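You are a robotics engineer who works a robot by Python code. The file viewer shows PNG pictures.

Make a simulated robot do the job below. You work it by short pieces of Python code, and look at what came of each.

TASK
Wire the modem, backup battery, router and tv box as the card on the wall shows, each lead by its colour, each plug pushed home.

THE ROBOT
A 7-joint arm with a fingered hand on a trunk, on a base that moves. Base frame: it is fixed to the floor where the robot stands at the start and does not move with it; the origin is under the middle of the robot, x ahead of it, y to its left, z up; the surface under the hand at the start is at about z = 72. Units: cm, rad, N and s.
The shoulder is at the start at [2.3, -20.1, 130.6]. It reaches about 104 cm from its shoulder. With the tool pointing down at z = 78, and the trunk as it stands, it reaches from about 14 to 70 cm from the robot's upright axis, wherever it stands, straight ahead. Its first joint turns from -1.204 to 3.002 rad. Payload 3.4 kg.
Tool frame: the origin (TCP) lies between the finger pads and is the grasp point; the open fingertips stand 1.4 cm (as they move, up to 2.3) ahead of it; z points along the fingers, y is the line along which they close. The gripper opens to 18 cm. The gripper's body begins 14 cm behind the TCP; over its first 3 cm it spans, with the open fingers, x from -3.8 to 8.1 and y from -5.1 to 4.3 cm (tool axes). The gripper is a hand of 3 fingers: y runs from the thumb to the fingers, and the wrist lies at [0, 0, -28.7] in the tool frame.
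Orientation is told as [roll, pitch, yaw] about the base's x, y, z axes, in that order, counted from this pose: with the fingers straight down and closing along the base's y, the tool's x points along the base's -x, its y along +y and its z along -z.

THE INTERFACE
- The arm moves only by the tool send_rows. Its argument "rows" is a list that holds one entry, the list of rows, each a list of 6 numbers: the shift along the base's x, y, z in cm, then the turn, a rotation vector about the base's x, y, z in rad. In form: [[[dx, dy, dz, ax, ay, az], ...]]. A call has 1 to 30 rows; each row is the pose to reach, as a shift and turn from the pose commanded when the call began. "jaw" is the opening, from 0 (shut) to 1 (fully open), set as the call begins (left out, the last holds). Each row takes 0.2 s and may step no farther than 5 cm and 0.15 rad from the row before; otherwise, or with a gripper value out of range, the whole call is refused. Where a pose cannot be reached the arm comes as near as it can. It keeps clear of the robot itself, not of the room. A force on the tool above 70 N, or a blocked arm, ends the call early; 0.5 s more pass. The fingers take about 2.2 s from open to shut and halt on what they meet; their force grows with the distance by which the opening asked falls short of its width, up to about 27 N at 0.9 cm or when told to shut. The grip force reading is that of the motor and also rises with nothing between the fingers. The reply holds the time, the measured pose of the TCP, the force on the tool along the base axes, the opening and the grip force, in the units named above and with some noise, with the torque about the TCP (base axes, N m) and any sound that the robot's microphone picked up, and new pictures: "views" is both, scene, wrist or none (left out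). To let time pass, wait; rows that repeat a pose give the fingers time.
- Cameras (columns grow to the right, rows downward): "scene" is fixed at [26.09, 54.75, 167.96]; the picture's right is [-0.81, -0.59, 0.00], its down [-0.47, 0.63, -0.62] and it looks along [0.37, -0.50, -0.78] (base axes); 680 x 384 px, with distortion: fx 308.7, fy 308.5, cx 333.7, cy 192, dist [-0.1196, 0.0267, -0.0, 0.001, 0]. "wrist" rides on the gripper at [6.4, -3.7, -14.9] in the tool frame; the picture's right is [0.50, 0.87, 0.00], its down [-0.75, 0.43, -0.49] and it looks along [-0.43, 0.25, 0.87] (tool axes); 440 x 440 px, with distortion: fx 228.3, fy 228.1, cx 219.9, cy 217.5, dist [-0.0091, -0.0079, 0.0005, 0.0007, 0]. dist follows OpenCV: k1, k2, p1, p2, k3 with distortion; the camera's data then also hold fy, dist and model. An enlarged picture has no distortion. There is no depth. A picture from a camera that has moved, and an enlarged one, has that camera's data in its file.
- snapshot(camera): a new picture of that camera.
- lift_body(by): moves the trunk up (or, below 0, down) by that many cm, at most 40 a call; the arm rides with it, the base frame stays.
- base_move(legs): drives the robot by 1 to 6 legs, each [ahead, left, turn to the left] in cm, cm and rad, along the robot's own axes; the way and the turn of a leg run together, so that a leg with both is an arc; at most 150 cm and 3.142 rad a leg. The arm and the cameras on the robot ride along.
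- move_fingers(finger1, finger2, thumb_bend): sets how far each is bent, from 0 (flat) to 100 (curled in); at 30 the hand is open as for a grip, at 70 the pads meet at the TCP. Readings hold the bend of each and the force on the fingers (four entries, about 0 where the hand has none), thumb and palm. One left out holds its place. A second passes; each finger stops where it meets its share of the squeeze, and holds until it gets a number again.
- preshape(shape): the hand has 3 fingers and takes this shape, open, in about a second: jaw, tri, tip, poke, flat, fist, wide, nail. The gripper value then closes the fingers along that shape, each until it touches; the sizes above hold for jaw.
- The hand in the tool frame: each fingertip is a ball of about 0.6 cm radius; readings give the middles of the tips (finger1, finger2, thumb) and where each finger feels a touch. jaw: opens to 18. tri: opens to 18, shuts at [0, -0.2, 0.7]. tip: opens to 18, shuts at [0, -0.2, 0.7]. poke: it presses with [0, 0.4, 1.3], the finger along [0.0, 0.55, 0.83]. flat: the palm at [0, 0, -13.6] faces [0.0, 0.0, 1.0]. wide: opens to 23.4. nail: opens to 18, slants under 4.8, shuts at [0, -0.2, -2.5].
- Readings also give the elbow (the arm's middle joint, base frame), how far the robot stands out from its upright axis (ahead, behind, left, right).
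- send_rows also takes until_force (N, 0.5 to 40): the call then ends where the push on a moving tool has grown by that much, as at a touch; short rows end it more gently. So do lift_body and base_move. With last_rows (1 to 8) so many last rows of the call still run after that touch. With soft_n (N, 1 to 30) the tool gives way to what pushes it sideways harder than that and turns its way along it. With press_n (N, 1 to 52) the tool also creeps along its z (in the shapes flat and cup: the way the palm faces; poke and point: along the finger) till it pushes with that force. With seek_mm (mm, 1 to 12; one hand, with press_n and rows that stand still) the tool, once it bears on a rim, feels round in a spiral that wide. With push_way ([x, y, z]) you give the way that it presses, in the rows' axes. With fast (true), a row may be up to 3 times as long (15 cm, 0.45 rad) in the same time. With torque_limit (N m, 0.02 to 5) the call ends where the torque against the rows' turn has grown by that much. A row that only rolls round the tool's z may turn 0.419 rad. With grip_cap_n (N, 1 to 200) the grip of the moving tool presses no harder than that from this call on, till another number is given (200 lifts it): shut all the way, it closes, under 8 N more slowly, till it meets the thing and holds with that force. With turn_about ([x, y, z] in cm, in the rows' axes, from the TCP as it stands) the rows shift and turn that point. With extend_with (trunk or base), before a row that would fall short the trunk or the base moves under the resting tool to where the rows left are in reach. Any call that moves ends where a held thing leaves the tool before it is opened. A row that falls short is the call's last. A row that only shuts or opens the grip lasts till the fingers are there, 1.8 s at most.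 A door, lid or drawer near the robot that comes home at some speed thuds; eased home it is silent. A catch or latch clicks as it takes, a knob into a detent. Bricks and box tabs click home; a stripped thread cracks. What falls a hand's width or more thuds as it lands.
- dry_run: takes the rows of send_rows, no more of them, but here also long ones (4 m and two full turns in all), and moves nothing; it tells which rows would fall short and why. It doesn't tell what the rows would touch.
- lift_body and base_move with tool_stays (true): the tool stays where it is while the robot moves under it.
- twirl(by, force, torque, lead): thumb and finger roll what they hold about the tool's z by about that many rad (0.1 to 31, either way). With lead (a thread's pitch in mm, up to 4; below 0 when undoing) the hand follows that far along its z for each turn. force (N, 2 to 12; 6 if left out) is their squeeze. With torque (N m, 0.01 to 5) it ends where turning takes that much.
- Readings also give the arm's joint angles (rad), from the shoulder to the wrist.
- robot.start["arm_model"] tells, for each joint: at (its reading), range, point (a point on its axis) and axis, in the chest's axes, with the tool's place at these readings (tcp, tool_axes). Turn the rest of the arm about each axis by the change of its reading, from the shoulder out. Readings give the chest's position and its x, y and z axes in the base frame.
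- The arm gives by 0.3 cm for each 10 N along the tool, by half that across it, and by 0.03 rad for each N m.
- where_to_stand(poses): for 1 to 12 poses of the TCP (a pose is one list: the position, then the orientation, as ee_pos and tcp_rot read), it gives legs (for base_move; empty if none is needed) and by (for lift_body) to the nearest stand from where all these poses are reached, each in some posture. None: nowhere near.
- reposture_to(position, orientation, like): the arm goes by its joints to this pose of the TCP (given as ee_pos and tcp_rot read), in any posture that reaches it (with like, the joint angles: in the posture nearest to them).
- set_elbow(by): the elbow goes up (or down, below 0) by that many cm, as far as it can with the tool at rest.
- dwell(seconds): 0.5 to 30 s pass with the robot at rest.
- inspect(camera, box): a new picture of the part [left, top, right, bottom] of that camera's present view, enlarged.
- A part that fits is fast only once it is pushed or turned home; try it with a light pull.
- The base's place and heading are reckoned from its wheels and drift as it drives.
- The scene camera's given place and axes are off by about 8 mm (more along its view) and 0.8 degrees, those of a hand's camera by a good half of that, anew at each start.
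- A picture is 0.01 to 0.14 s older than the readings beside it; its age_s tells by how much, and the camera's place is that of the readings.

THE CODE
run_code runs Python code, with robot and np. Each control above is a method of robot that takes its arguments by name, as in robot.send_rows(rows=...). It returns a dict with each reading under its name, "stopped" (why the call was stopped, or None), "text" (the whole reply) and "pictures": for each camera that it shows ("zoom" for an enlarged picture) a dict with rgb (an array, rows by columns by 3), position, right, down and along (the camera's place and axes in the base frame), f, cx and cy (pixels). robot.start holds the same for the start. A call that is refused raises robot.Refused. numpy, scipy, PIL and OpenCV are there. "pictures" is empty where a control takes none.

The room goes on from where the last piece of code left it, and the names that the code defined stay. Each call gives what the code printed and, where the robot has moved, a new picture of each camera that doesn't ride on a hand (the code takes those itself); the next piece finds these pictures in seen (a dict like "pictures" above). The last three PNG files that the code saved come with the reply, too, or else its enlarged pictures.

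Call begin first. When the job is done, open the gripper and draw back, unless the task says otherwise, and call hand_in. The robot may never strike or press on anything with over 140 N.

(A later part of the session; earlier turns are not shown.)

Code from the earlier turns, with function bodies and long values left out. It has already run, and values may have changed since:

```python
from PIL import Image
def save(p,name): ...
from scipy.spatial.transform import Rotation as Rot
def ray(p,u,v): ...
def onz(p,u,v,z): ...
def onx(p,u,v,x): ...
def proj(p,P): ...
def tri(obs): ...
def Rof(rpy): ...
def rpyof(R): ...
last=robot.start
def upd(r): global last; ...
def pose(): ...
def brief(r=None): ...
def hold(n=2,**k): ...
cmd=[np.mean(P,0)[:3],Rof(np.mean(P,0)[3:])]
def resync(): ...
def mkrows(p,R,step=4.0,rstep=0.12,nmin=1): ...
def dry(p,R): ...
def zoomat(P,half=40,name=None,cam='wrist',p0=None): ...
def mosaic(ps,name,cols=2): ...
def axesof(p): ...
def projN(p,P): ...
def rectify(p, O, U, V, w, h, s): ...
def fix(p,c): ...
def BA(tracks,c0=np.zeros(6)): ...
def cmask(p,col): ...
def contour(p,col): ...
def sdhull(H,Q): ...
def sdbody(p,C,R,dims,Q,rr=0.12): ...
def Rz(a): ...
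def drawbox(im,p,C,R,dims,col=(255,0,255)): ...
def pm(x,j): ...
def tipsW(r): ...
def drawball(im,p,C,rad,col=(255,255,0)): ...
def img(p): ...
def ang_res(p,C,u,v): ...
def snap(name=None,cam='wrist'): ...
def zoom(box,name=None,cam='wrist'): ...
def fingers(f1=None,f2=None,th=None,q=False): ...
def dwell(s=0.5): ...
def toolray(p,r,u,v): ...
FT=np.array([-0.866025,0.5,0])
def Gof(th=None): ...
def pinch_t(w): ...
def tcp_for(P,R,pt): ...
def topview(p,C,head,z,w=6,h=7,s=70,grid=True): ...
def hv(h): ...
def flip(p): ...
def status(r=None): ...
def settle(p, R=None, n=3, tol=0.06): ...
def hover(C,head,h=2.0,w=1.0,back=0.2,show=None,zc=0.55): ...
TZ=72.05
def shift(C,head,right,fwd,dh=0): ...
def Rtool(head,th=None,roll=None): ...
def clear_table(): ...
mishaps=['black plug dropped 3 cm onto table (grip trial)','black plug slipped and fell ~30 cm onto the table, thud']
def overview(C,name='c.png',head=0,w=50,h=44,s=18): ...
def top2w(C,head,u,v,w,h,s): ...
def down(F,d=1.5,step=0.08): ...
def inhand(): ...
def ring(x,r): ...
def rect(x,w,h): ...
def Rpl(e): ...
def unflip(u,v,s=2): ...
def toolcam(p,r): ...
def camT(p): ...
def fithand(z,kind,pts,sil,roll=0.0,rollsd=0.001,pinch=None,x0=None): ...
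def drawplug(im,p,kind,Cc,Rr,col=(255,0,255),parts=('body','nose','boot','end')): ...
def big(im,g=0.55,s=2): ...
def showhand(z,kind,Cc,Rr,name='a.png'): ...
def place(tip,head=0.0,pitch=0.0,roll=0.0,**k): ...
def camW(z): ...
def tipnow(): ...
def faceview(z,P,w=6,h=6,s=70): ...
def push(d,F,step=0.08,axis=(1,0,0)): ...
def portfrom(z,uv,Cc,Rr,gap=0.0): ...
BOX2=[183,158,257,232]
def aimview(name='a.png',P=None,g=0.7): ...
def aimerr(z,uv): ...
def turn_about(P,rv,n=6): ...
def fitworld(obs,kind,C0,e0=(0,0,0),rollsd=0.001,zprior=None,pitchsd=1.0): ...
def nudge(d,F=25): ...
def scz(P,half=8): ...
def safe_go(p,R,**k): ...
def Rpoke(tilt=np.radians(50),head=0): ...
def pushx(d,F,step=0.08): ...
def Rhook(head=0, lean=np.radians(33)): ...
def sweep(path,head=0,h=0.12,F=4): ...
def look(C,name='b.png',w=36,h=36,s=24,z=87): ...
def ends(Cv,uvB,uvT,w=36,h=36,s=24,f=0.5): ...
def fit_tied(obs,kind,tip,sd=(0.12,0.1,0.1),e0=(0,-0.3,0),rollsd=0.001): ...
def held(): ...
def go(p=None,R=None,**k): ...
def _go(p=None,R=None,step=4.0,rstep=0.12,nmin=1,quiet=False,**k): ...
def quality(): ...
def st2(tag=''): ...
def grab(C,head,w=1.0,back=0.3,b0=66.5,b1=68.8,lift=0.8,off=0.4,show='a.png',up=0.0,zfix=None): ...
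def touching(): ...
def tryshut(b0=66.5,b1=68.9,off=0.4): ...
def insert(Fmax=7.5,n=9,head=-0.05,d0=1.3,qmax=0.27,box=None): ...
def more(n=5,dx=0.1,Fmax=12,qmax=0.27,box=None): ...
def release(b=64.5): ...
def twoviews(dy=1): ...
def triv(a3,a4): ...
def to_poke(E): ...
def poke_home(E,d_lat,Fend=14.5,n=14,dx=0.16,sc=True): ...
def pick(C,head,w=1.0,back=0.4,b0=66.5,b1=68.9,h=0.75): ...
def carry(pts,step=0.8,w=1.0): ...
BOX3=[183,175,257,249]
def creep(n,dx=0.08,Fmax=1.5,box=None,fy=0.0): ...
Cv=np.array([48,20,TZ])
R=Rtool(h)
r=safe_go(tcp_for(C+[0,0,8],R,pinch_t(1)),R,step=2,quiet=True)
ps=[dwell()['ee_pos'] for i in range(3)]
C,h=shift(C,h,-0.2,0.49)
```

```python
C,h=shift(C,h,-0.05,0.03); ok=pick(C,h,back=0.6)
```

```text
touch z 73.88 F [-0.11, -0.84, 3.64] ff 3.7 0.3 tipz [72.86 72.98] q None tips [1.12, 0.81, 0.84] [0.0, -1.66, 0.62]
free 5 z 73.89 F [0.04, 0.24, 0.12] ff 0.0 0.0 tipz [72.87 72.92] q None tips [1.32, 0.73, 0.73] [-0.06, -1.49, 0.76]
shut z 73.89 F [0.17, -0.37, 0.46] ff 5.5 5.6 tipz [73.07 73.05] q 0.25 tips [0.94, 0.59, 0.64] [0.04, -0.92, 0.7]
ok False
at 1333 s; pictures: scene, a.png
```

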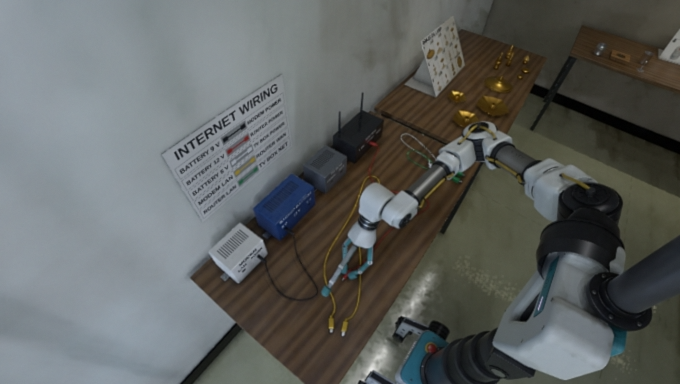

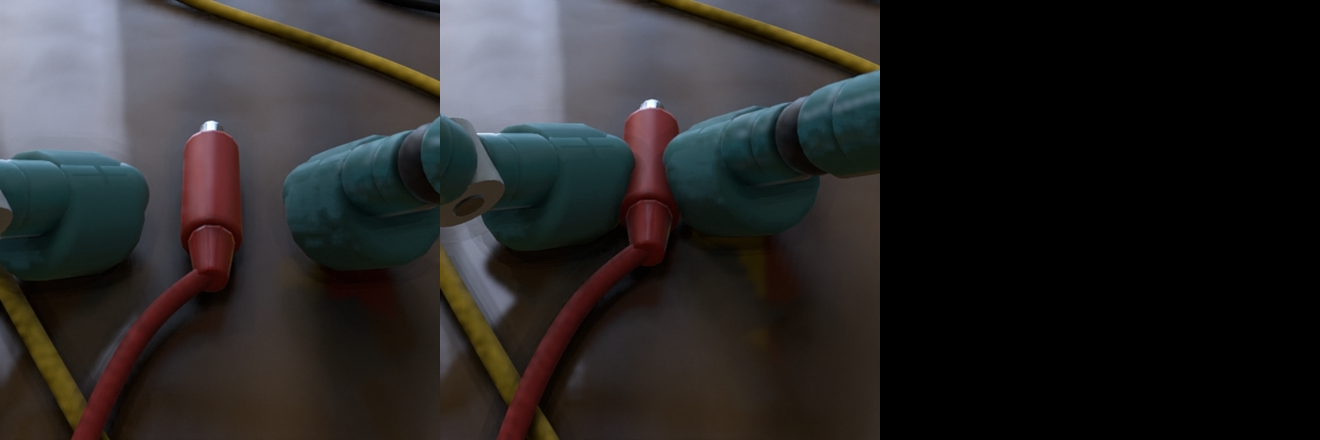

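```python
fingers(66.5,None,66.9,q=True); go(cmd[0]+[0,0,0.25],quiet=True,nmin=2); dwell()
a,l=hv(h); go(cmd[0]-0.45*a,quiet=True,nmin=3); dwell()
def lowshut(b1=68.9,off=0.4,F=0.35,maxup=10):
    for i in range(30):
        go(cmd[0]-[0,0,0.03],quiet=True); dwell()
        if touching(): break
    st2('touch')
    for i in range(maxup):
        if max(last['finger forces'])<F and last['mean force'][2]<0.9: break
        go(cmd[0]+[0,0,0.02],quiet=True); dwell()
    st2('free %d'%i)
    fingers(b1,None,b1+off,q=True); dwell(); st2('shut')
    qs=[]
    for i in range(3): dwell(); qs.append(quality())
    print('q',qs)
lowshut(); Image.fromarray(big(zoom([165,130,275,240])['rgb'],0.7,1)).save('a.png')
```

```text
touch z 73.82 F [0.36, -0.45, 2.57] ff 0.7 2.1 tipz [72.73 72.83] q 0.82 tips [1.35, 0.8, 0.81] [-0.01, -1.41, 0.78]
STOP stopped in row 1: the held thing left the tool; the commanded pose is now the measured one
free 1 z 73.83 F [0.11, 0.41, 0.13] ff 0.0 0.0 tipz [72.84 72.85] q None tips [1.24, 0.84, 0.76] [0.0, -1.61, 0.71]
shut z 73.84 F [0.14, 0.09, 0.23] ff 6.8 6.0 tipz [72.87 73.05] q 0.2 tips [1.05, 0.73, 0.79] [-0.01, -0.93, 0.67]
q [0.23, 0.16, 0.14]
at 1353 s; pictures: scene, a.png
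```

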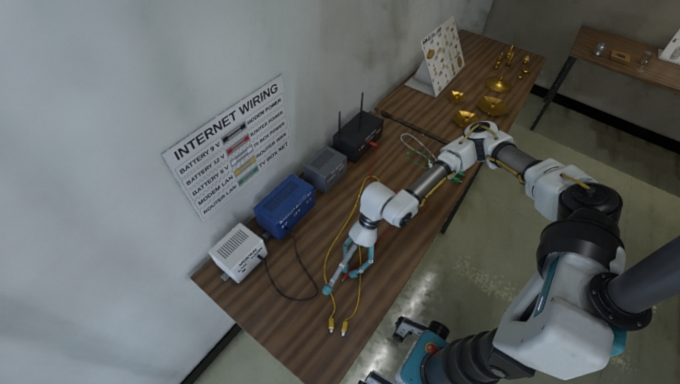

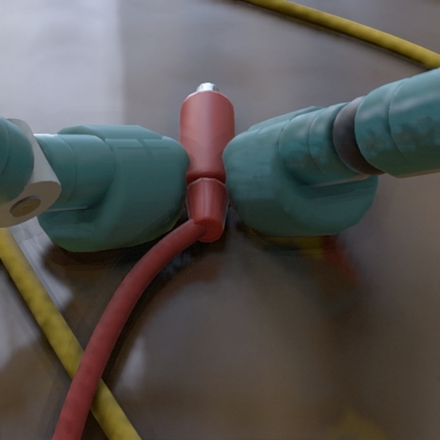

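```python
go(cmd[0]+[0,0,1.5],step=0.3,quiet=True); dwell(); st2('lift')
if held():
    ok=carry([((48,20,76.8),1.4),((54,17,76.8),0.6),((61,15,76.8),0.0),((67.3,14.95,76.8),-0.0)],step=1.0)
    zB=zoom(BOX2); Image.fromarray(big(zB['rgb'],0.6)).save('b.png'); snap('c.png')
```

```text
lift z 75.27 F [0.16, -0.14, -0.14] ff 5.8 5.9 tipz [74.29 74.48] q 0.19 tips [1.03, 0.58, 0.78] [-0.01, -0.93, 0.67]
 z 77.56 F [0.04, -0.18, -0.2] ff 5.5 5.6 tipz [76.53 76.77] q 0.17 tips [1.08, 0.55, 0.8] [-0.01, -0.93, 0.67]
at 1364 s; pictures: scene, b.png, c.png
```

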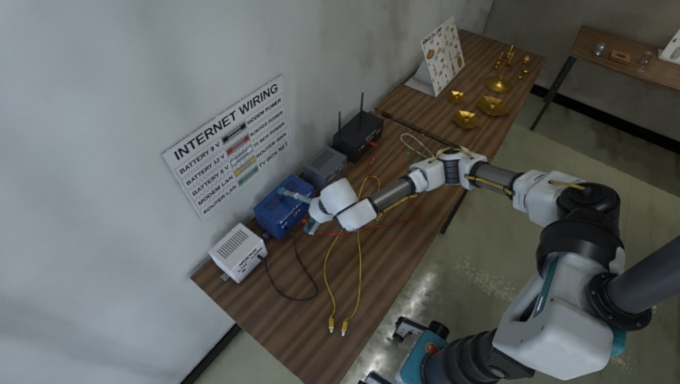

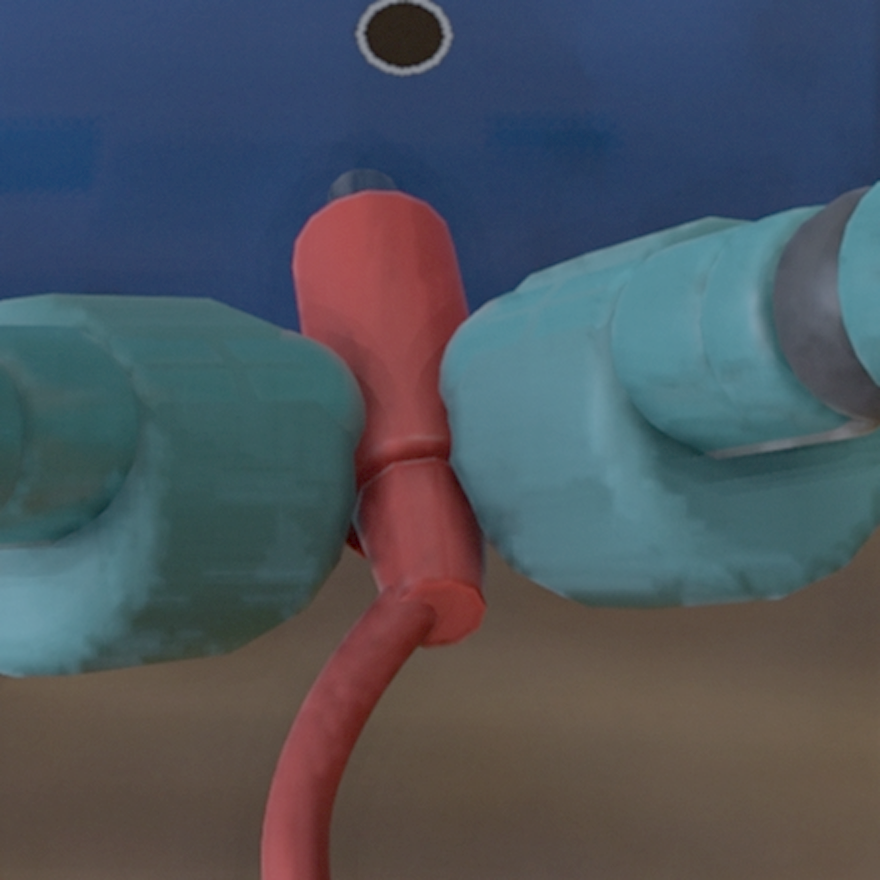

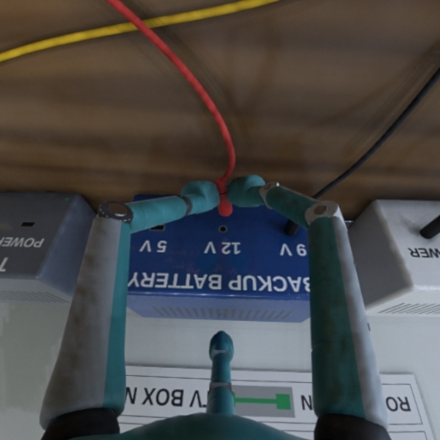

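```python
HC,HR=fithand(zB,'barrel',[((-2.3,0,0),(443,612)),((-1.4,0,0),(420,512))],[('body',(378,191)),('body',(293,262)),('body',(456,250)),('body',(468,315)),('body',(347,542)),('nose',(362,170)),('nose',(328,200)),('nose',(397,188))])
PORT=np.array([72.4,14.95,76.7]); PORT=aimerr(zB,(404,35))
place(PORT+[-0.8,0,0],head=-0.03,nmin=4); dwell(); st2(); zD=aimview()
```

```text
in hand: offset [ 0.79 -0.02 -0.  ] roll,pitch,yaw [-0.0, -0.002, 0.125] res [0.2, 0.8, -1.1, -0.0, 1.0, 0.7, 0.5, -0.6, -1.4, -0.9, -0.7, -0.4, 0.8, 0.0, -0.0] sd [0.129, 0.008, 0.099, 0.001, 0.012, 0.005]
port [72.4  15.03 76.82] minus tip [ 1.86 -0.32  0.18]
 z 77.94 F [0.06, -0.06, -0.42] ff 5.4 5.4 tipz [76.93 77.13] q 0.19 tips [1.08, 0.55, 0.8] [0.01, -0.76, 0.71]
at 1366 s; pictures: scene, a.png
```

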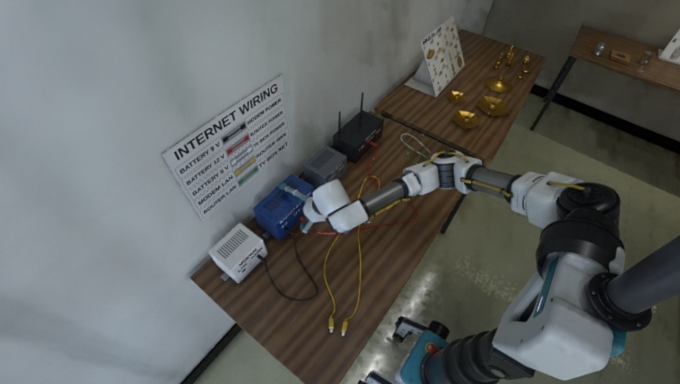

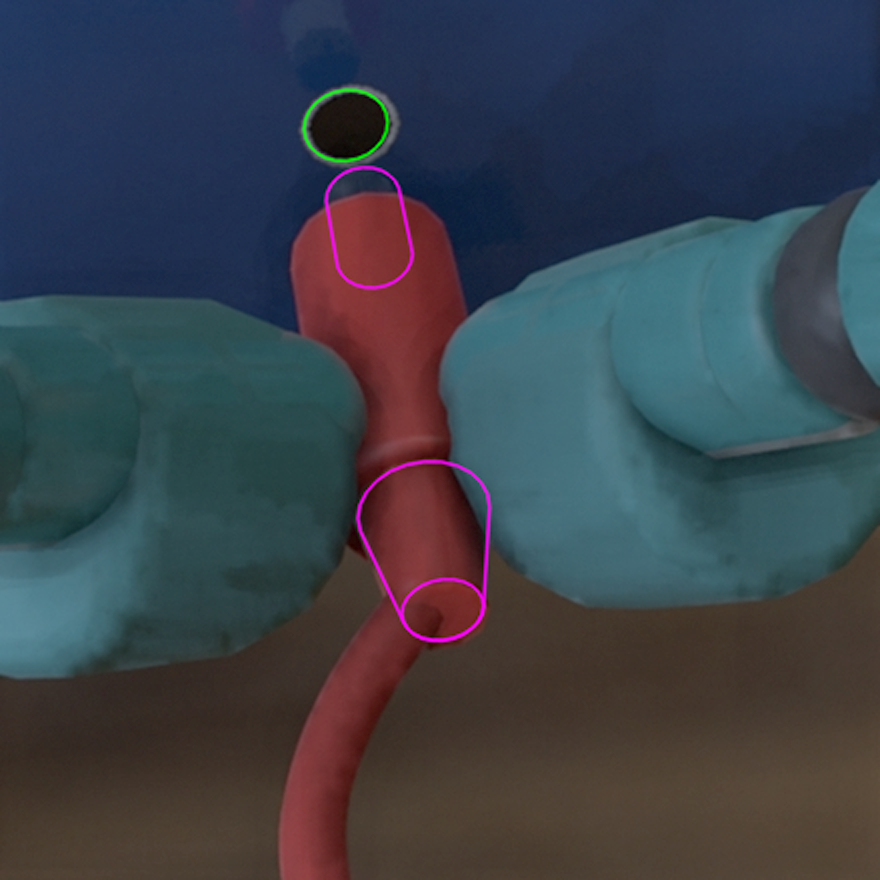

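```python
PORT=aimerr(zD,(350,125))
place(PORT+[-0.3,0,0],head=-0.06,nmin=4); dwell()
def creep(n,dx=0.08,Fmax=1.5,box=None,dy=0.0,dz=0.0,ffmin=4.6):
    ims=[]
    for i in range(n):
        h=nudge([dx,dy,dz]); ims.append(big(zoom(box or BOX3)['rgb'],0.6,1)); q=quality(); ff=last['finger forces']
        print('   depth %.2f'%(tipnow()-PORT)[0],'q',q,'tips',last['fingertips'][0],last['fingertips'][2])
        if h or q is None or last['mean force'][0]<-Fmax or min(ff[0],ff[4])<ffmin: break
    mosaic(ims[-8:],'a.png',4)
creep(9,dx=0.07,Fmax=1.3)
```

```text
port [72.4  15.   76.82] minus tip [ 0.8  -0.04 -0.  ]
cmd [69.17 15.14 77.89] ee [69.16, 15.13, 77.8] F [-0.11, 0.23, -0.78] ff 5.4 5.3 heard None touch [[0.9, 0.14, 0.94], [0.26, -0.65, 0.94]]
   depth -0.23 q 0.21 tips [1.08, 0.55, 0.8] [0.01, -0.76, 0.71]
cmd [69.24 15.14 77.89] ee [69.13, 15.22, 77.74] F [0.01, 0.05, -0.39] ff 5.4 5.3 heard None touch [[0.9, 0.18, 0.91], [0.34, -0.55, 0.93]]
   depth -0.16 q 0.19 tips [1.08, 0.55, 0.8] [0.01, -0.76, 0.71]
cmd [69.31 15.14 77.89] ee [69.29, 15.17, 77.87] F [-0.27, -0.09, -0.21] ff 5.5 5.4 heard None touch [[0.96, 0.18, 0.89], [0.28, -0.58, 0.96]]
   depth -0.09 q 0.2 tips [1.08, 0.55, 0.8] [0.01, -0.76, 0.71]
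cmd [69.38 15.14 77.89] ee [69.22, 15.18, 77.89] F [-0.36, 0.12, -0.37] ff 5.3 5.2 heard None touch [[0.79, 0.2, 0.96], [0.34, -0.6, 0.91]]
   depth -0.02 q 0.19 tips [1.08, 0.55, 0.8] [0.01, -0.76, 0.71]
cmd [69.45 15.14 77.89] ee [69.22, 15.18, 77.89] F [-0.41, -0.43, -0.01] ff 5.4 5.2 heard None touch [[0.93, 0.19, 0.9], [0.28, -0.6, 0.87]]
   depth 0.05 q 0.16 tips [1.08, 0.55, 0.8] [0.01, -0.76, 0.71]
STOP stopped in row 3: the held thing left the tool; the commanded pose is 
cmd [69.52 15.17 77.82] ee [69.52, 15.17, 77.82] F [0.26, -0.43, -0.11] ff 0.1 0.0 heard None touch None
   depth 0.12 q None tips [0.98, 0.53, 0.7] [0.02, -0.96, 0.65]
at 1377 s; pictures: scene, a.png
```

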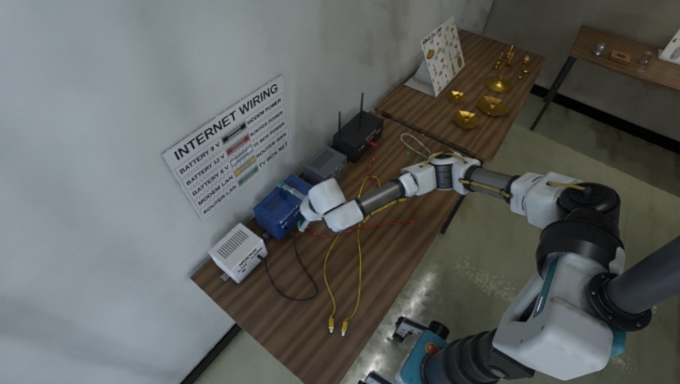

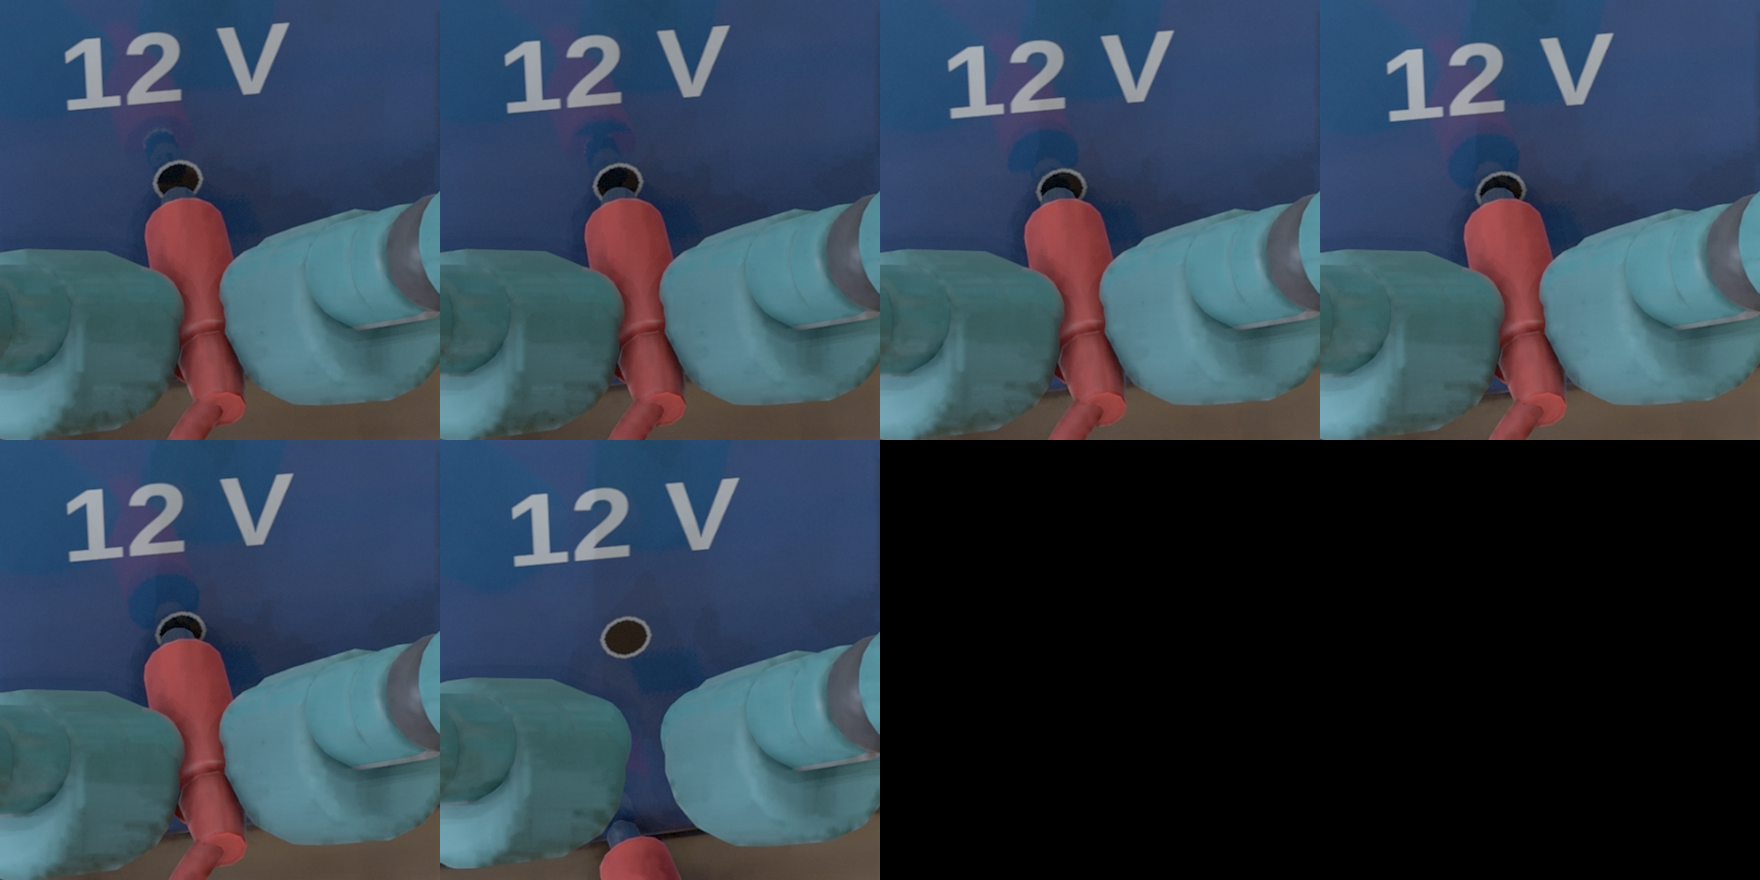

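```python
mishaps.append('red plug (battery end) slipped at 12V, fell ~4 cm on table')
go(cmd[0]+[-6,0,6],step=1.5,quiet=True)
Cv=np.array([58,12,TZ]); p=look(Cv,'b.png',w=40,h=36,s=24)
```

```text
at 1383 s; pictures: scene, b.png
```

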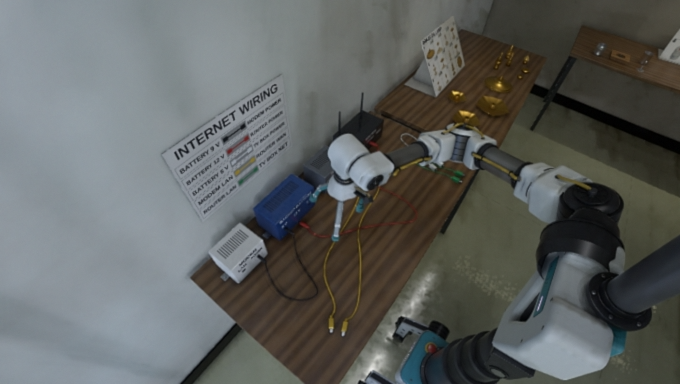

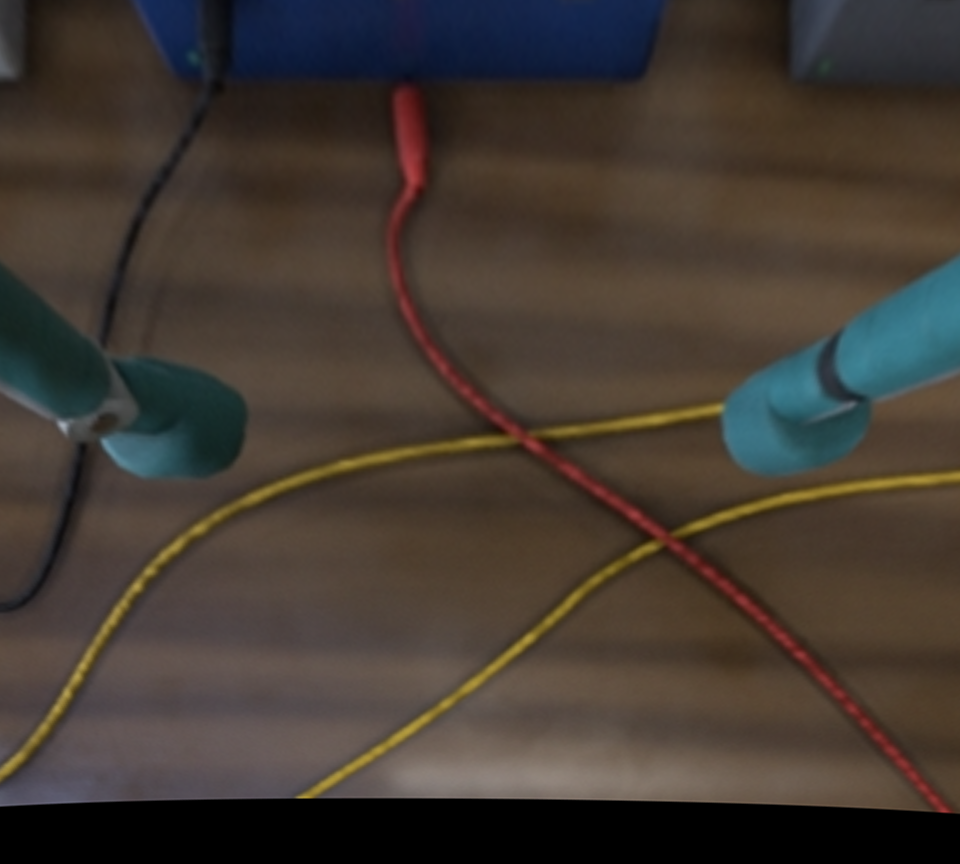

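```python
sweep([(66.4,13.3),(64.5,17.5),(59,20),(54,20.5)],head=0)
upd(robot.preshape(shape='tip')); dwell(1); resync()
Cv=np.array([58,16,TZ]); p=look(Cv,'b.png',w=40,h=36,s=24)
```

```text
tip at touch [66.37 13.28 72.65]
t 1401.6 pos [64.08, 17.46, 73.21] rot [-0.585, -0.005, 1.571] F [0.5, -1.2, -0.2] w 0.0 gf 0.0 stop None
t 1406.3 pos [58.57, 19.93, 73.16] rot [-0.585, -0.005, 1.571] F [0.1, 0.2, 0.3] w 0.0 gf 0.0 stop None
t 1410.3 pos [53.48, 20.42, 73.33] rot [-0.585, -0.005, 1.571] F [-0.3, -0.5, 0.8] w 0.0 gf 0.2 stop None
at 1421 s; pictures: scene, b.png
```

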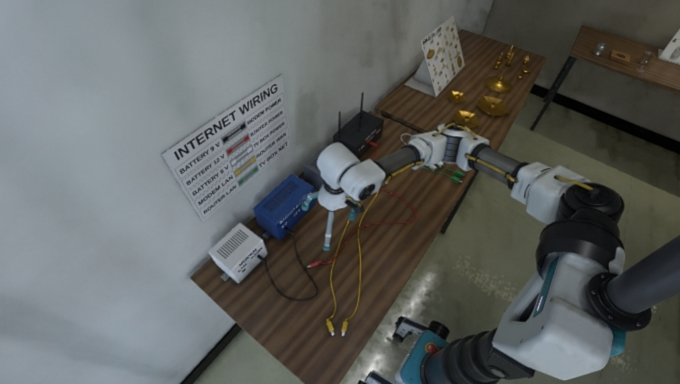

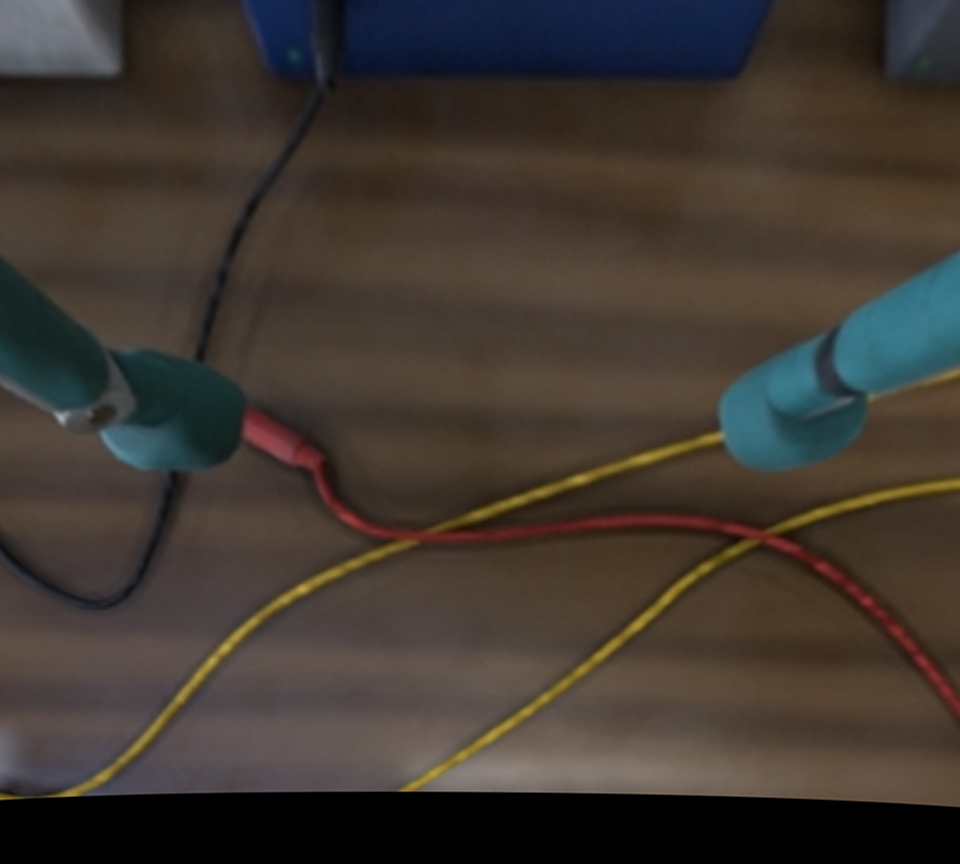

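```python
def touchdrop(th,P=(62,8),head=1.3):
    R=Rtool(head,np.radians(th)); p=tcp_for([P[0],P[1],TZ+1.5],R,pinch_t(1))
    if safe_go(p+[0,0,0.5],R,step=1.5,quiet=True) is None: return
    go(p,R,quiet=True); dwell()
    for i in range(30):
        go(cmd[0]-[0,0,0.06],quiet=True); dwell()
        if max(last['finger forces'])>1.0: break
    o=[];hs=[]
    for i in range(6):
        dwell(); t=last.get('touch'); f=last['fingertips']; hs.append(tipsW(last)[[0,2],2]-TZ)
        for k in (0,2):
            if t and len(t)>k and t[k] is not None: o.append(R@(np.array(t[k])-f[k]))
    a,l=hv(head); m=np.mean(o,0)
    print(th,'contact offset fwd,left,up',np.round([m@a,m@l,m[2]],2),len(o),'ball h',np.mean(hs,0),'ff',last['finger forces'])
    go(cmd[0]+[0,0,1.5],quiet=True,nmin=3)
R=Rtool(1.3); safe_go(tcp_for([61,8,80],R,pinch_t(1)),R,step=2,quiet=True); fingers(67.5,0,67.9,q=True); dwell(); resync()
for th in (27,21,15,8): touchdrop(th,(61,8))
```

```text
27 contact offset fwd,left,up [ 0.06 -0.19 -0.75] 8 ball h [0.75 0.81] ff [0.7, 0.1, 0.1, 0.0, 0.0, 0.1]
21 contact offset fwd,left,up [-0.02 -0.18 -0.76] 6 ball h [0.69 0.75] ff [0.5, 0.0, 0.0, 0.0, 0.0, 0.1]
15 contact offset fwd,left,up [-0.12 -0.27 -0.81] 6 ball h [0.75 0.79] ff [0.7, 0.0, 0.1, 0.0, 0.1, 0.0]
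8 contact offset fwd,left,up [-0.17 -0.2  -0.78] 6 ball h [0.77 0.81] ff [1.4, 0.0, 0.1, 0.0, 0.0, 0.0]
STOP stopped in row 1: the held thing left the tool; the commanded pose is now the measured one
at 1500 s; pictures: scene
```

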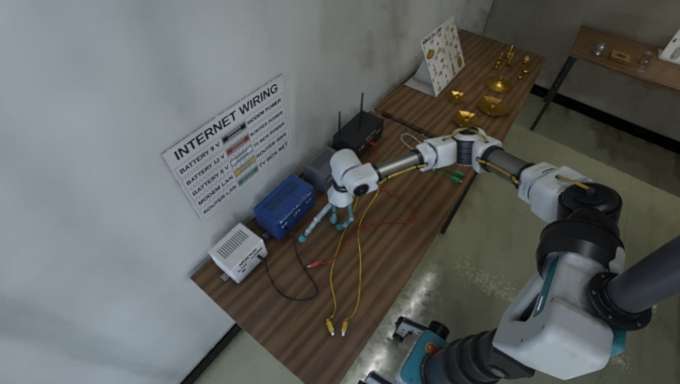

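```python
go(cmd[0]+[0,0,6],step=1.5,quiet=True); dwell(); resync()
h=np.radians(58); a,l=hv(h); C=top2w(Cv,0,318,462,40,36,24)+2.3*a; print(C)
R=Rtool(h); r=safe_go(tcp_for(C+[0,0,7],R,pinch_t(1)),R,step=2,quiet=True)
fingers(63,0,63.4,q=True); dwell(); resync()
z=hover(C,h,h=2.5,show='a.png')
```

```text
[57.97 24.7  72.65]
at 1507 s; pictures: scene, a.png
```

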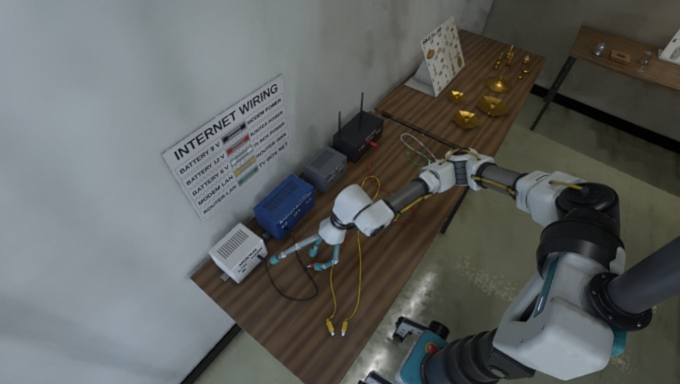

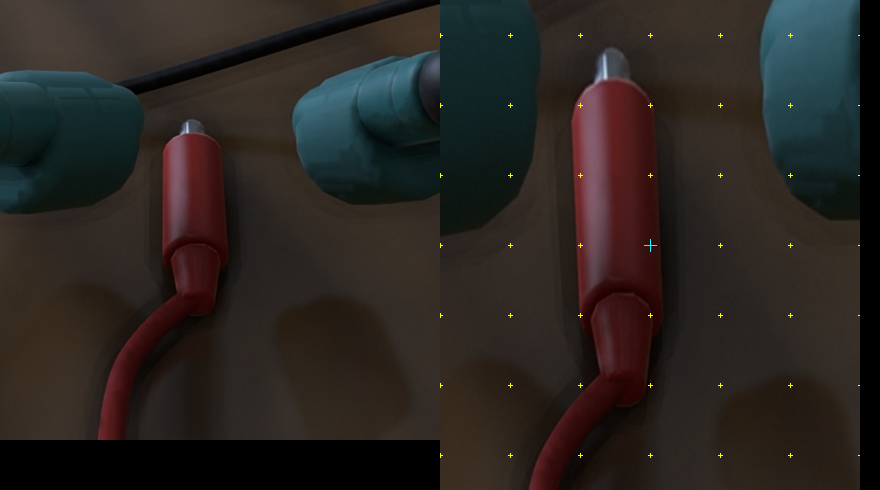

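```python
C,h=shift(C,h,-0.46,0.24,0.04)
def chord(n=4):
    o=[]
    for i in range(n):
        dwell(); t=last.get('touch')
        if not t or len(t)<3 or t[0] is None or t[2] is None: print('no pinch',t); return 0
        o.append(np.r_[t[0],t[2],last['finger forces'][0],last['finger forces'][4]])
    m=np.mean(o,0); d=m[:3]-m[3:6]; print('chord %.2f skew %.2f touch z %.2f %.2f ff %.1f %.1f'%(np.linalg.norm(d),d@FT,m[2],m[5],m[6],m[7])); return np.linalg.norm(d)
PB=[165,130,275,240]
a,l=hv(h); R=Rtool(h)
go(tcp_for(np.array([C[0],C[1],TZ+0.6])-0.9*a+[0,0,2.0],R,pinch_t(1)),R,quiet=True)
go(cmd[0]-[0,0,1.35],nmin=5,quiet=True,until_force=3); dwell()
ims=[big(zoom(PB)['rgb'],0.7,1)]
fingers(66.5,None,66.9,q=True); fingers(67.6,None,68.0,q=True); dwell(); st2(); ims.append(big(zoom(PB)['rgb'],0.7,1))
mosaic(ims,'a.png',2)
```

```text
z 74.2 F [-0.05, 0.13, 0.01] ff 0.1 0.0 tipz [73.38 73.36] q None tips [1.06, 0.63, 0.6] [0.0, -1.04, 0.69]
at 1512 s; pictures: scene, a.png
```

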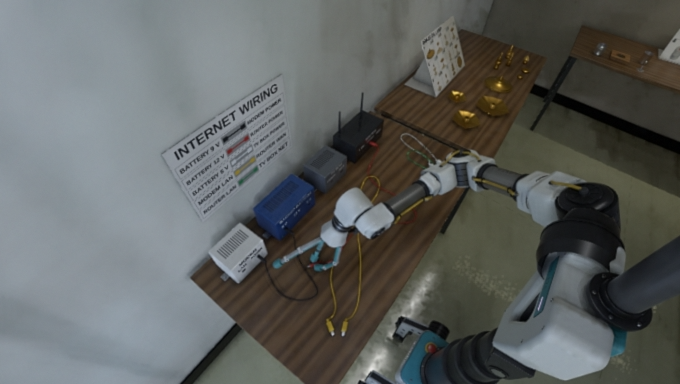

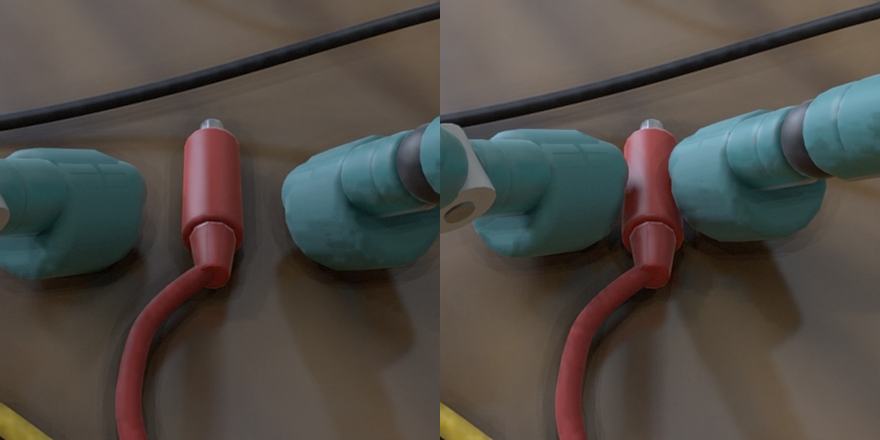

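```python
print(cmd[0],last['ee_pos'])
go(cmd[0]-0.55*a,quiet=True,nmin=3); dwell(); go(cmd[0]-[0,0,0.25],quiet=True,nmin=4); dwell(); st2()
def lowshut(b1=68.9,off=0.4,F=0.5,maxup=10):
    for i in range(40):
        go(cmd[0]-[0,0,0.025],quiet=True); dwell()
        if last['mean force'][2]>0.9 or max(last['finger forces'])>0.45: break
    st2('touch'); print(last.get('touch'))
    for i in range(maxup):
        if max(last['finger forces'])<F and last['mean force'][2]<0.9: break
        go(cmd[0]+[0,0,0.015],quiet=True); dwell()
    st2('free %d'%i)
    fingers(b1,None,b1+off,q=True); dwell(); st2('shut'); return chord()
c=lowshut(); ims=[big(zoom(PB)['rgb'],0.7,1)]
go(cmd[0]+[0,0,0.8],step=0.2,quiet=True); dwell(); chord(); ims.append(big(zoom(PB)['rgb'],0.7,1)); mosaic(ims,'a.png',2)
```

```text
[57.38 24.6  74.22] [57.3, 24.67, 74.2]
 z 74.06 F [0.79, -0.11, 0.66] ff 0.0 0.8 tipz [73.24 73.22] q None tips [1.06, 0.63, 0.6] [0.0, -1.04, 0.69]
touch z 74.01 F [0.08, -0.02, 0.32] ff 0.9 0.6 tipz [72.94 73.17] q 0.24 tips [1.27, 0.64, 0.78] [0.0, -1.07, 0.69]
[[0.89, 0.19, 1.02], None, [0.38, -0.74, 0.95]]
free 4 z 74.06 F [0.47, 0.02, 0.15] ff 0.3 0.2 tipz [72.98 73.22] q None tips [1.18, 0.75, 0.86] [0.0, -1.07, 0.69]
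shut z 74.06 F [-0.04, 0.22, 0.96] ff 3.0 3.1 tipz [73.17 73.23] q 0.34 tips [0.96, 0.57, 0.7] [0.05, -0.76, 0.73]
chord 0.98 skew -0.12 touch z 1.12 0.98 ff 2.9 3.1
STOP stopped in row 4: the held thing left the tool; the commanded pose is now the measured one
no pinch None
at 1528 s; pictures: scene, a.png
```

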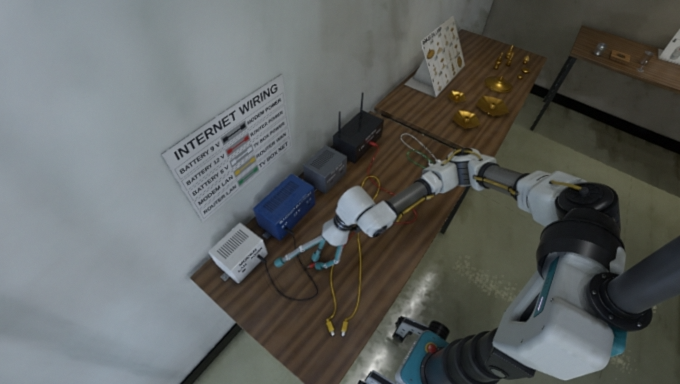

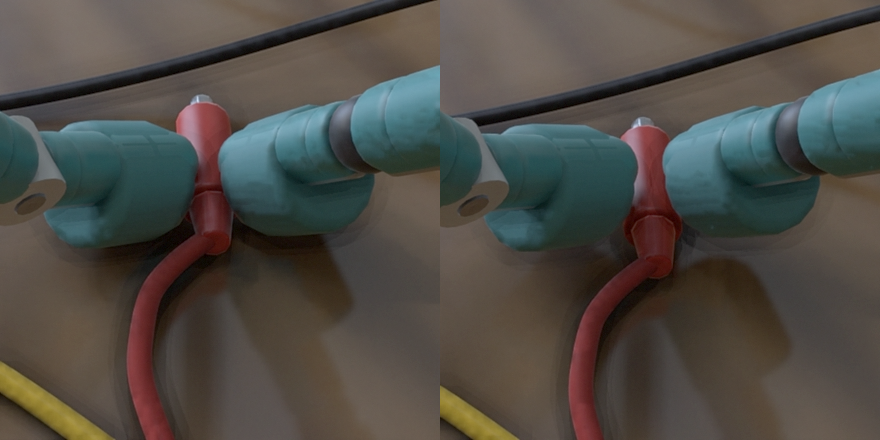

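```python
dwell(); resync(); fingers(66.0,None,66.4,q=True)
go([cmd[0][0],cmd[0][1],74.0],quiet=True,nmin=4,until_force=3); dwell(); st2()
fingers(66.9,None,67.3,q=True); dwell(); st2()
c=lowshut(); ims=[big(zoom(PB)['rgb'],0.7,1)]
if c>1.05:
    go(cmd[0]+[0,0,0.8],step=0.2,quiet=True); dwell(); chord(); ims.append(big(zoom(PB)['rgb'],0.7,1))
mosaic(ims,'a.png',2)
```

```text
z 74.01 F [-0.32, 0.1, 0.55] ff 0.1 0.0 tipz [72.95 73.08] q None tips [1.32, 0.78, 0.78] [0.0, -1.43, 0.7]
 z 73.99 F [-0.41, 0.08, -0.09] ff 0.1 0.0 tipz [72.93 73.15] q None tips [1.32, 0.78, 0.78] [-0.03, -1.29, 0.65]
touch z 73.75 F [-0.32, 0.4, 0.81] ff 1.4 0.3 tipz [72.84 72.91] q None tips [1.27, 0.78, 0.64] [-0.03, -1.29, 0.65]
[[1.42, 0.53, 1.4], None, None]
free 3 z 73.76 F [0.14, -0.34, 0.55] ff 0.2 0.3 tipz [72.93 72.87] q None tips [0.84, 0.91, 0.77] [0.01, -1.23, 0.7]
shut z 73.79 F [0.31, -0.33, -0.24] ff 7.5 6.7 tipz [72.89 73.11] q 0.19 tips [1.12, 0.71, 0.68] [0.01, -0.77, 0.58]
chord 1.04 skew -0.04 touch z 0.80 0.81 ff 7.5 6.7
at 1548 s; pictures: scene, a.png
```

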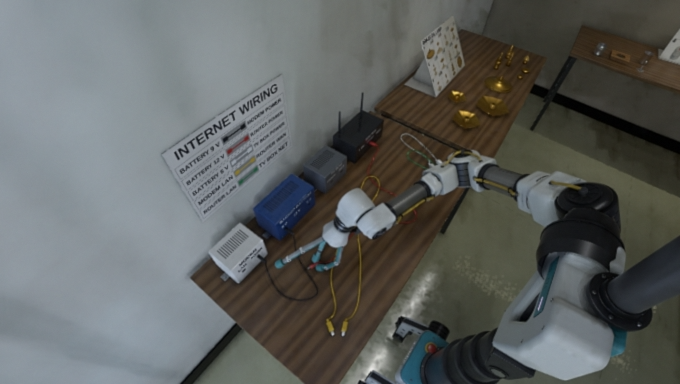

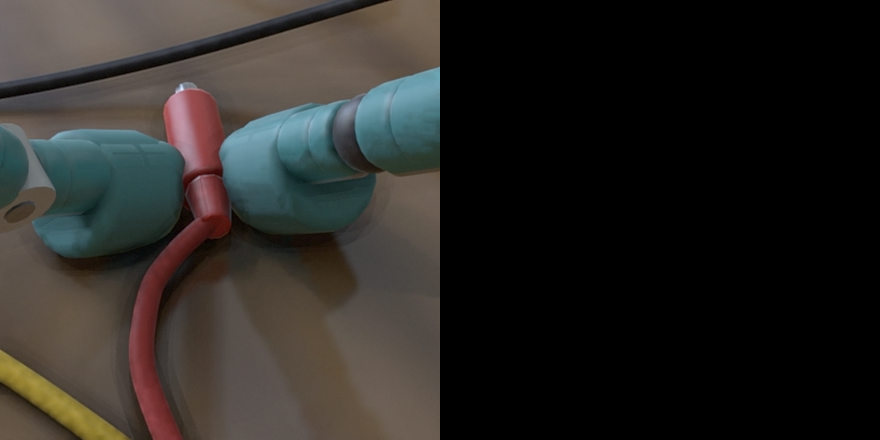

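```python
fingers(65.5,None,65.9,q=True); go(cmd[0]+[0,0,0.25],quiet=True,nmin=2); dwell(); resync()
Pp=cmd[0]+cmd[1]@pinch_t(1); h=h+0.16; a,l=hv(h); R=Rtool(h)
go(tcp_for(Pp+0.08*l+0.1*a,R,pinch_t(1)),R,nmin=4,quiet=True); dwell()
ims=[big(zoom(PB)['rgb'],0.7,1)]
fingers(66.5,None,67.4,q=True); dwell(); st2(); ims.append(big(zoom(PB)['rgb'],0.7,1))
c=lowshut(68.65,0.8); ims.append(big(zoom(PB)['rgb'],0.7,1))
if c>1.0:
    go(cmd[0]+[0,0,0.8],step=0.2,quiet=True); dwell(); chord(); ims.append(big(zoom(PB)['rgb'],0.7,1))
mosaic(ims,'a.png',4)
```

```text
z 74.08 F [-0.03, 0.22, 0.32] ff 0.0 0.0 tipz [73.1  73.08] q None tips [1.29, 0.83, 0.72] [0.04, -1.32, 0.79]
touch z 73.76 F [-0.53, -0.52, 1.35] ff 2.1 0.0 tipz [72.78 72.76] q None tips [1.29, 0.83, 0.72] [0.04, -1.32, 0.79]
[[1.37, 0.42, 1.49], None, None]
free 3 z 73.74 F [0.08, -0.3, -0.24] ff 0.1 0.1 tipz [72.7  72.74] q None tips [1.22, 0.83, 0.82] [0.04, -1.32, 0.79]
shut z 73.83 F [0.52, 0.21, 0.41] ff 8.9 8.3 tipz [72.73 73.12] q 0.1 tips [1.29, 0.69, 0.82] [0.0, -0.62, 0.65]
chord 1.17 skew -0.36 touch z 0.89 0.72 ff 9.2 8.3
chord 1.16 skew -0.45 touch z 0.80 0.75 ff 8.0 7.8
at 1576 s; pictures: scene, a.png
```

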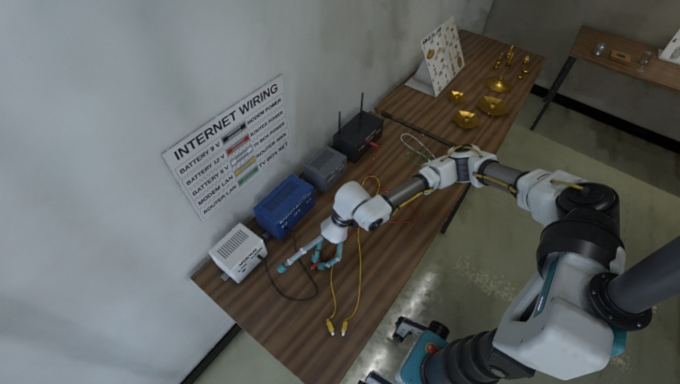

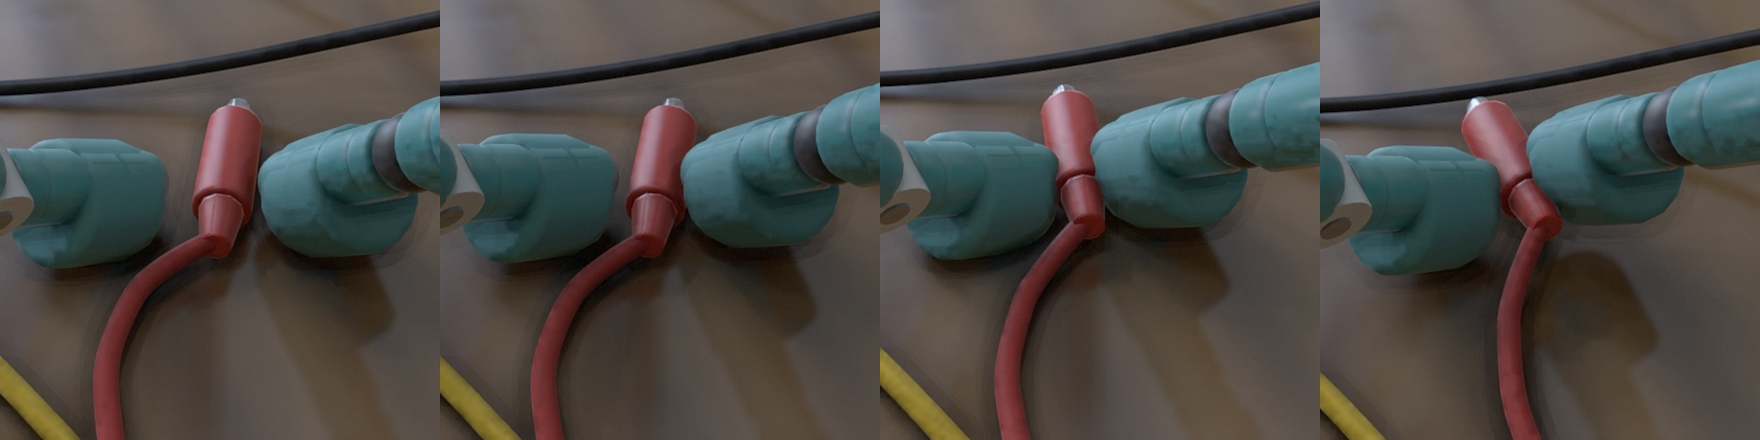

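```python
go(cmd[0]-[0,0,0.55],step=0.2,quiet=True); dwell(); fingers(64.5,None,64.7,q=True); dwell(); resync()
Image.fromarray(big(zoom(PB)['rgb'],0.7,2)).save('a.png'); st2()
```

```text
z 74.0 F [0.21, -0.25, -0.23] ff 0.0 0.0 tipz [72.76 72.88] q None tips [1.76, 0.92, 0.82] [0.09, -1.98, 0.74]
at 1579 s; pictures: scene, a.png
```

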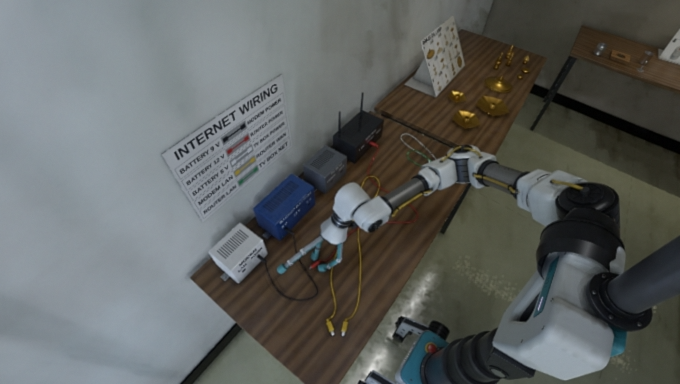

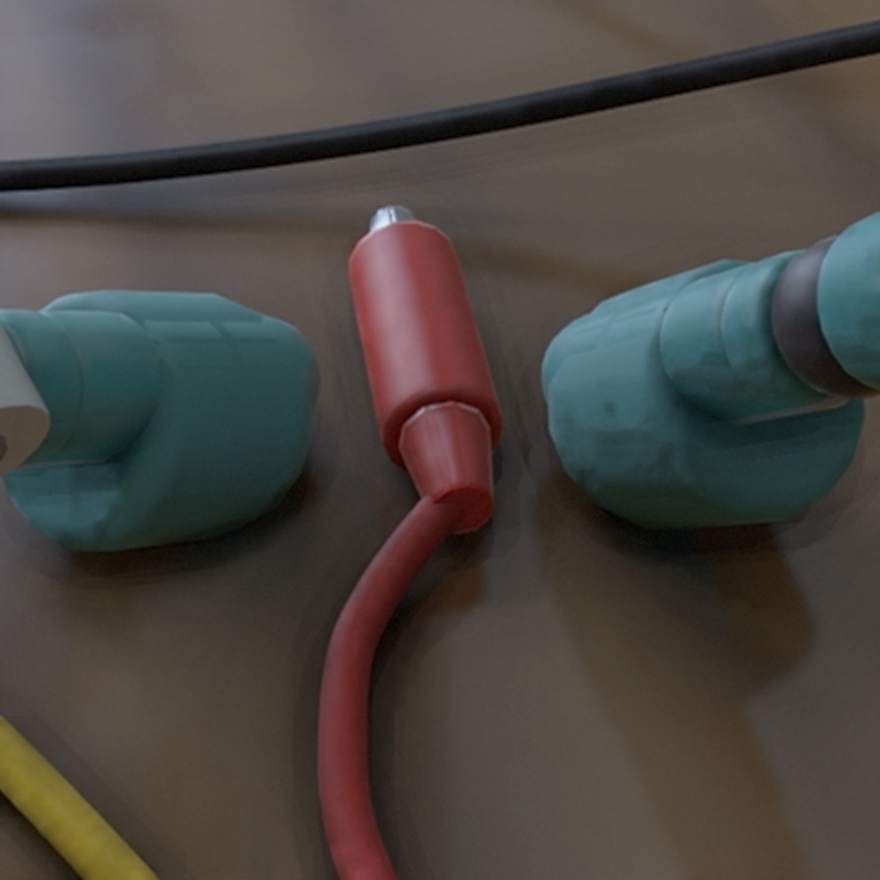

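```python
go(cmd[0]+[0,0,0.15],quiet=True,nmin=2)
Pp=cmd[0]+cmd[1]@pinch_t(1); h=h+0.16; a,l=hv(h); R=Rtool(h)
go(tcp_for(Pp-0.02*l-0.1*a,R,pinch_t(1)),R,nmin=4,quiet=True); dwell()
ims=[big(zoom(PB)['rgb'],0.7,1)]
fingers(66.85,None,67.0,q=True); dwell(); go(cmd[0]-[0,0,0.15],quiet=True,nmin=2); st2(); ims.append(big(zoom(PB)['rgb'],0.7,1))
c=lowshut(68.9,0.15); ims.append(big(zoom(PB)['rgb'],0.7,1))
if c>1.0:
    go(cmd[0]+[0,0,0.8],step=0.2,quiet=True); dwell(); chord(); ims.append(big(zoom(PB)['rgb'],0.7,1))
mosaic(ims,'a.png',4)
```

```text
z 74.13 F None ff 0.0 0.0 tipz [72.97 73.19] q None tips [1.38, 0.68, 0.84] [-0.02, -1.31, 0.75]
touch z 73.78 F [-0.25, -0.16, 1.05] ff 1.0 0.2 tipz [72.8  72.84] q None tips [1.35, 0.76, 0.68] [-0.02, -1.31, 0.75]
[[1.55, 0.44, 1.44], None, None]
free 2 z 73.8 F [-0.09, -0.11, 0.23] ff 0.1 0.0 tipz [72.91 72.86] q None tips [1.26, 0.81, 0.63] [-0.02, -1.31, 0.75]
shut z 73.79 F [-0.15, -0.23, 0.07] ff 6.7 6.6 tipz [72.93 73.02] q 0.16 tips [0.98, 0.66, 0.68] [0.03, -0.89, 0.64]
chord 1.18 skew -0.18 touch z 0.81 0.84 ff 6.7 6.6
chord 1.14 skew -0.17 touch z 0.79 0.81 ff 6.7 6.5
at 1601 s; pictures: scene, a.png
```

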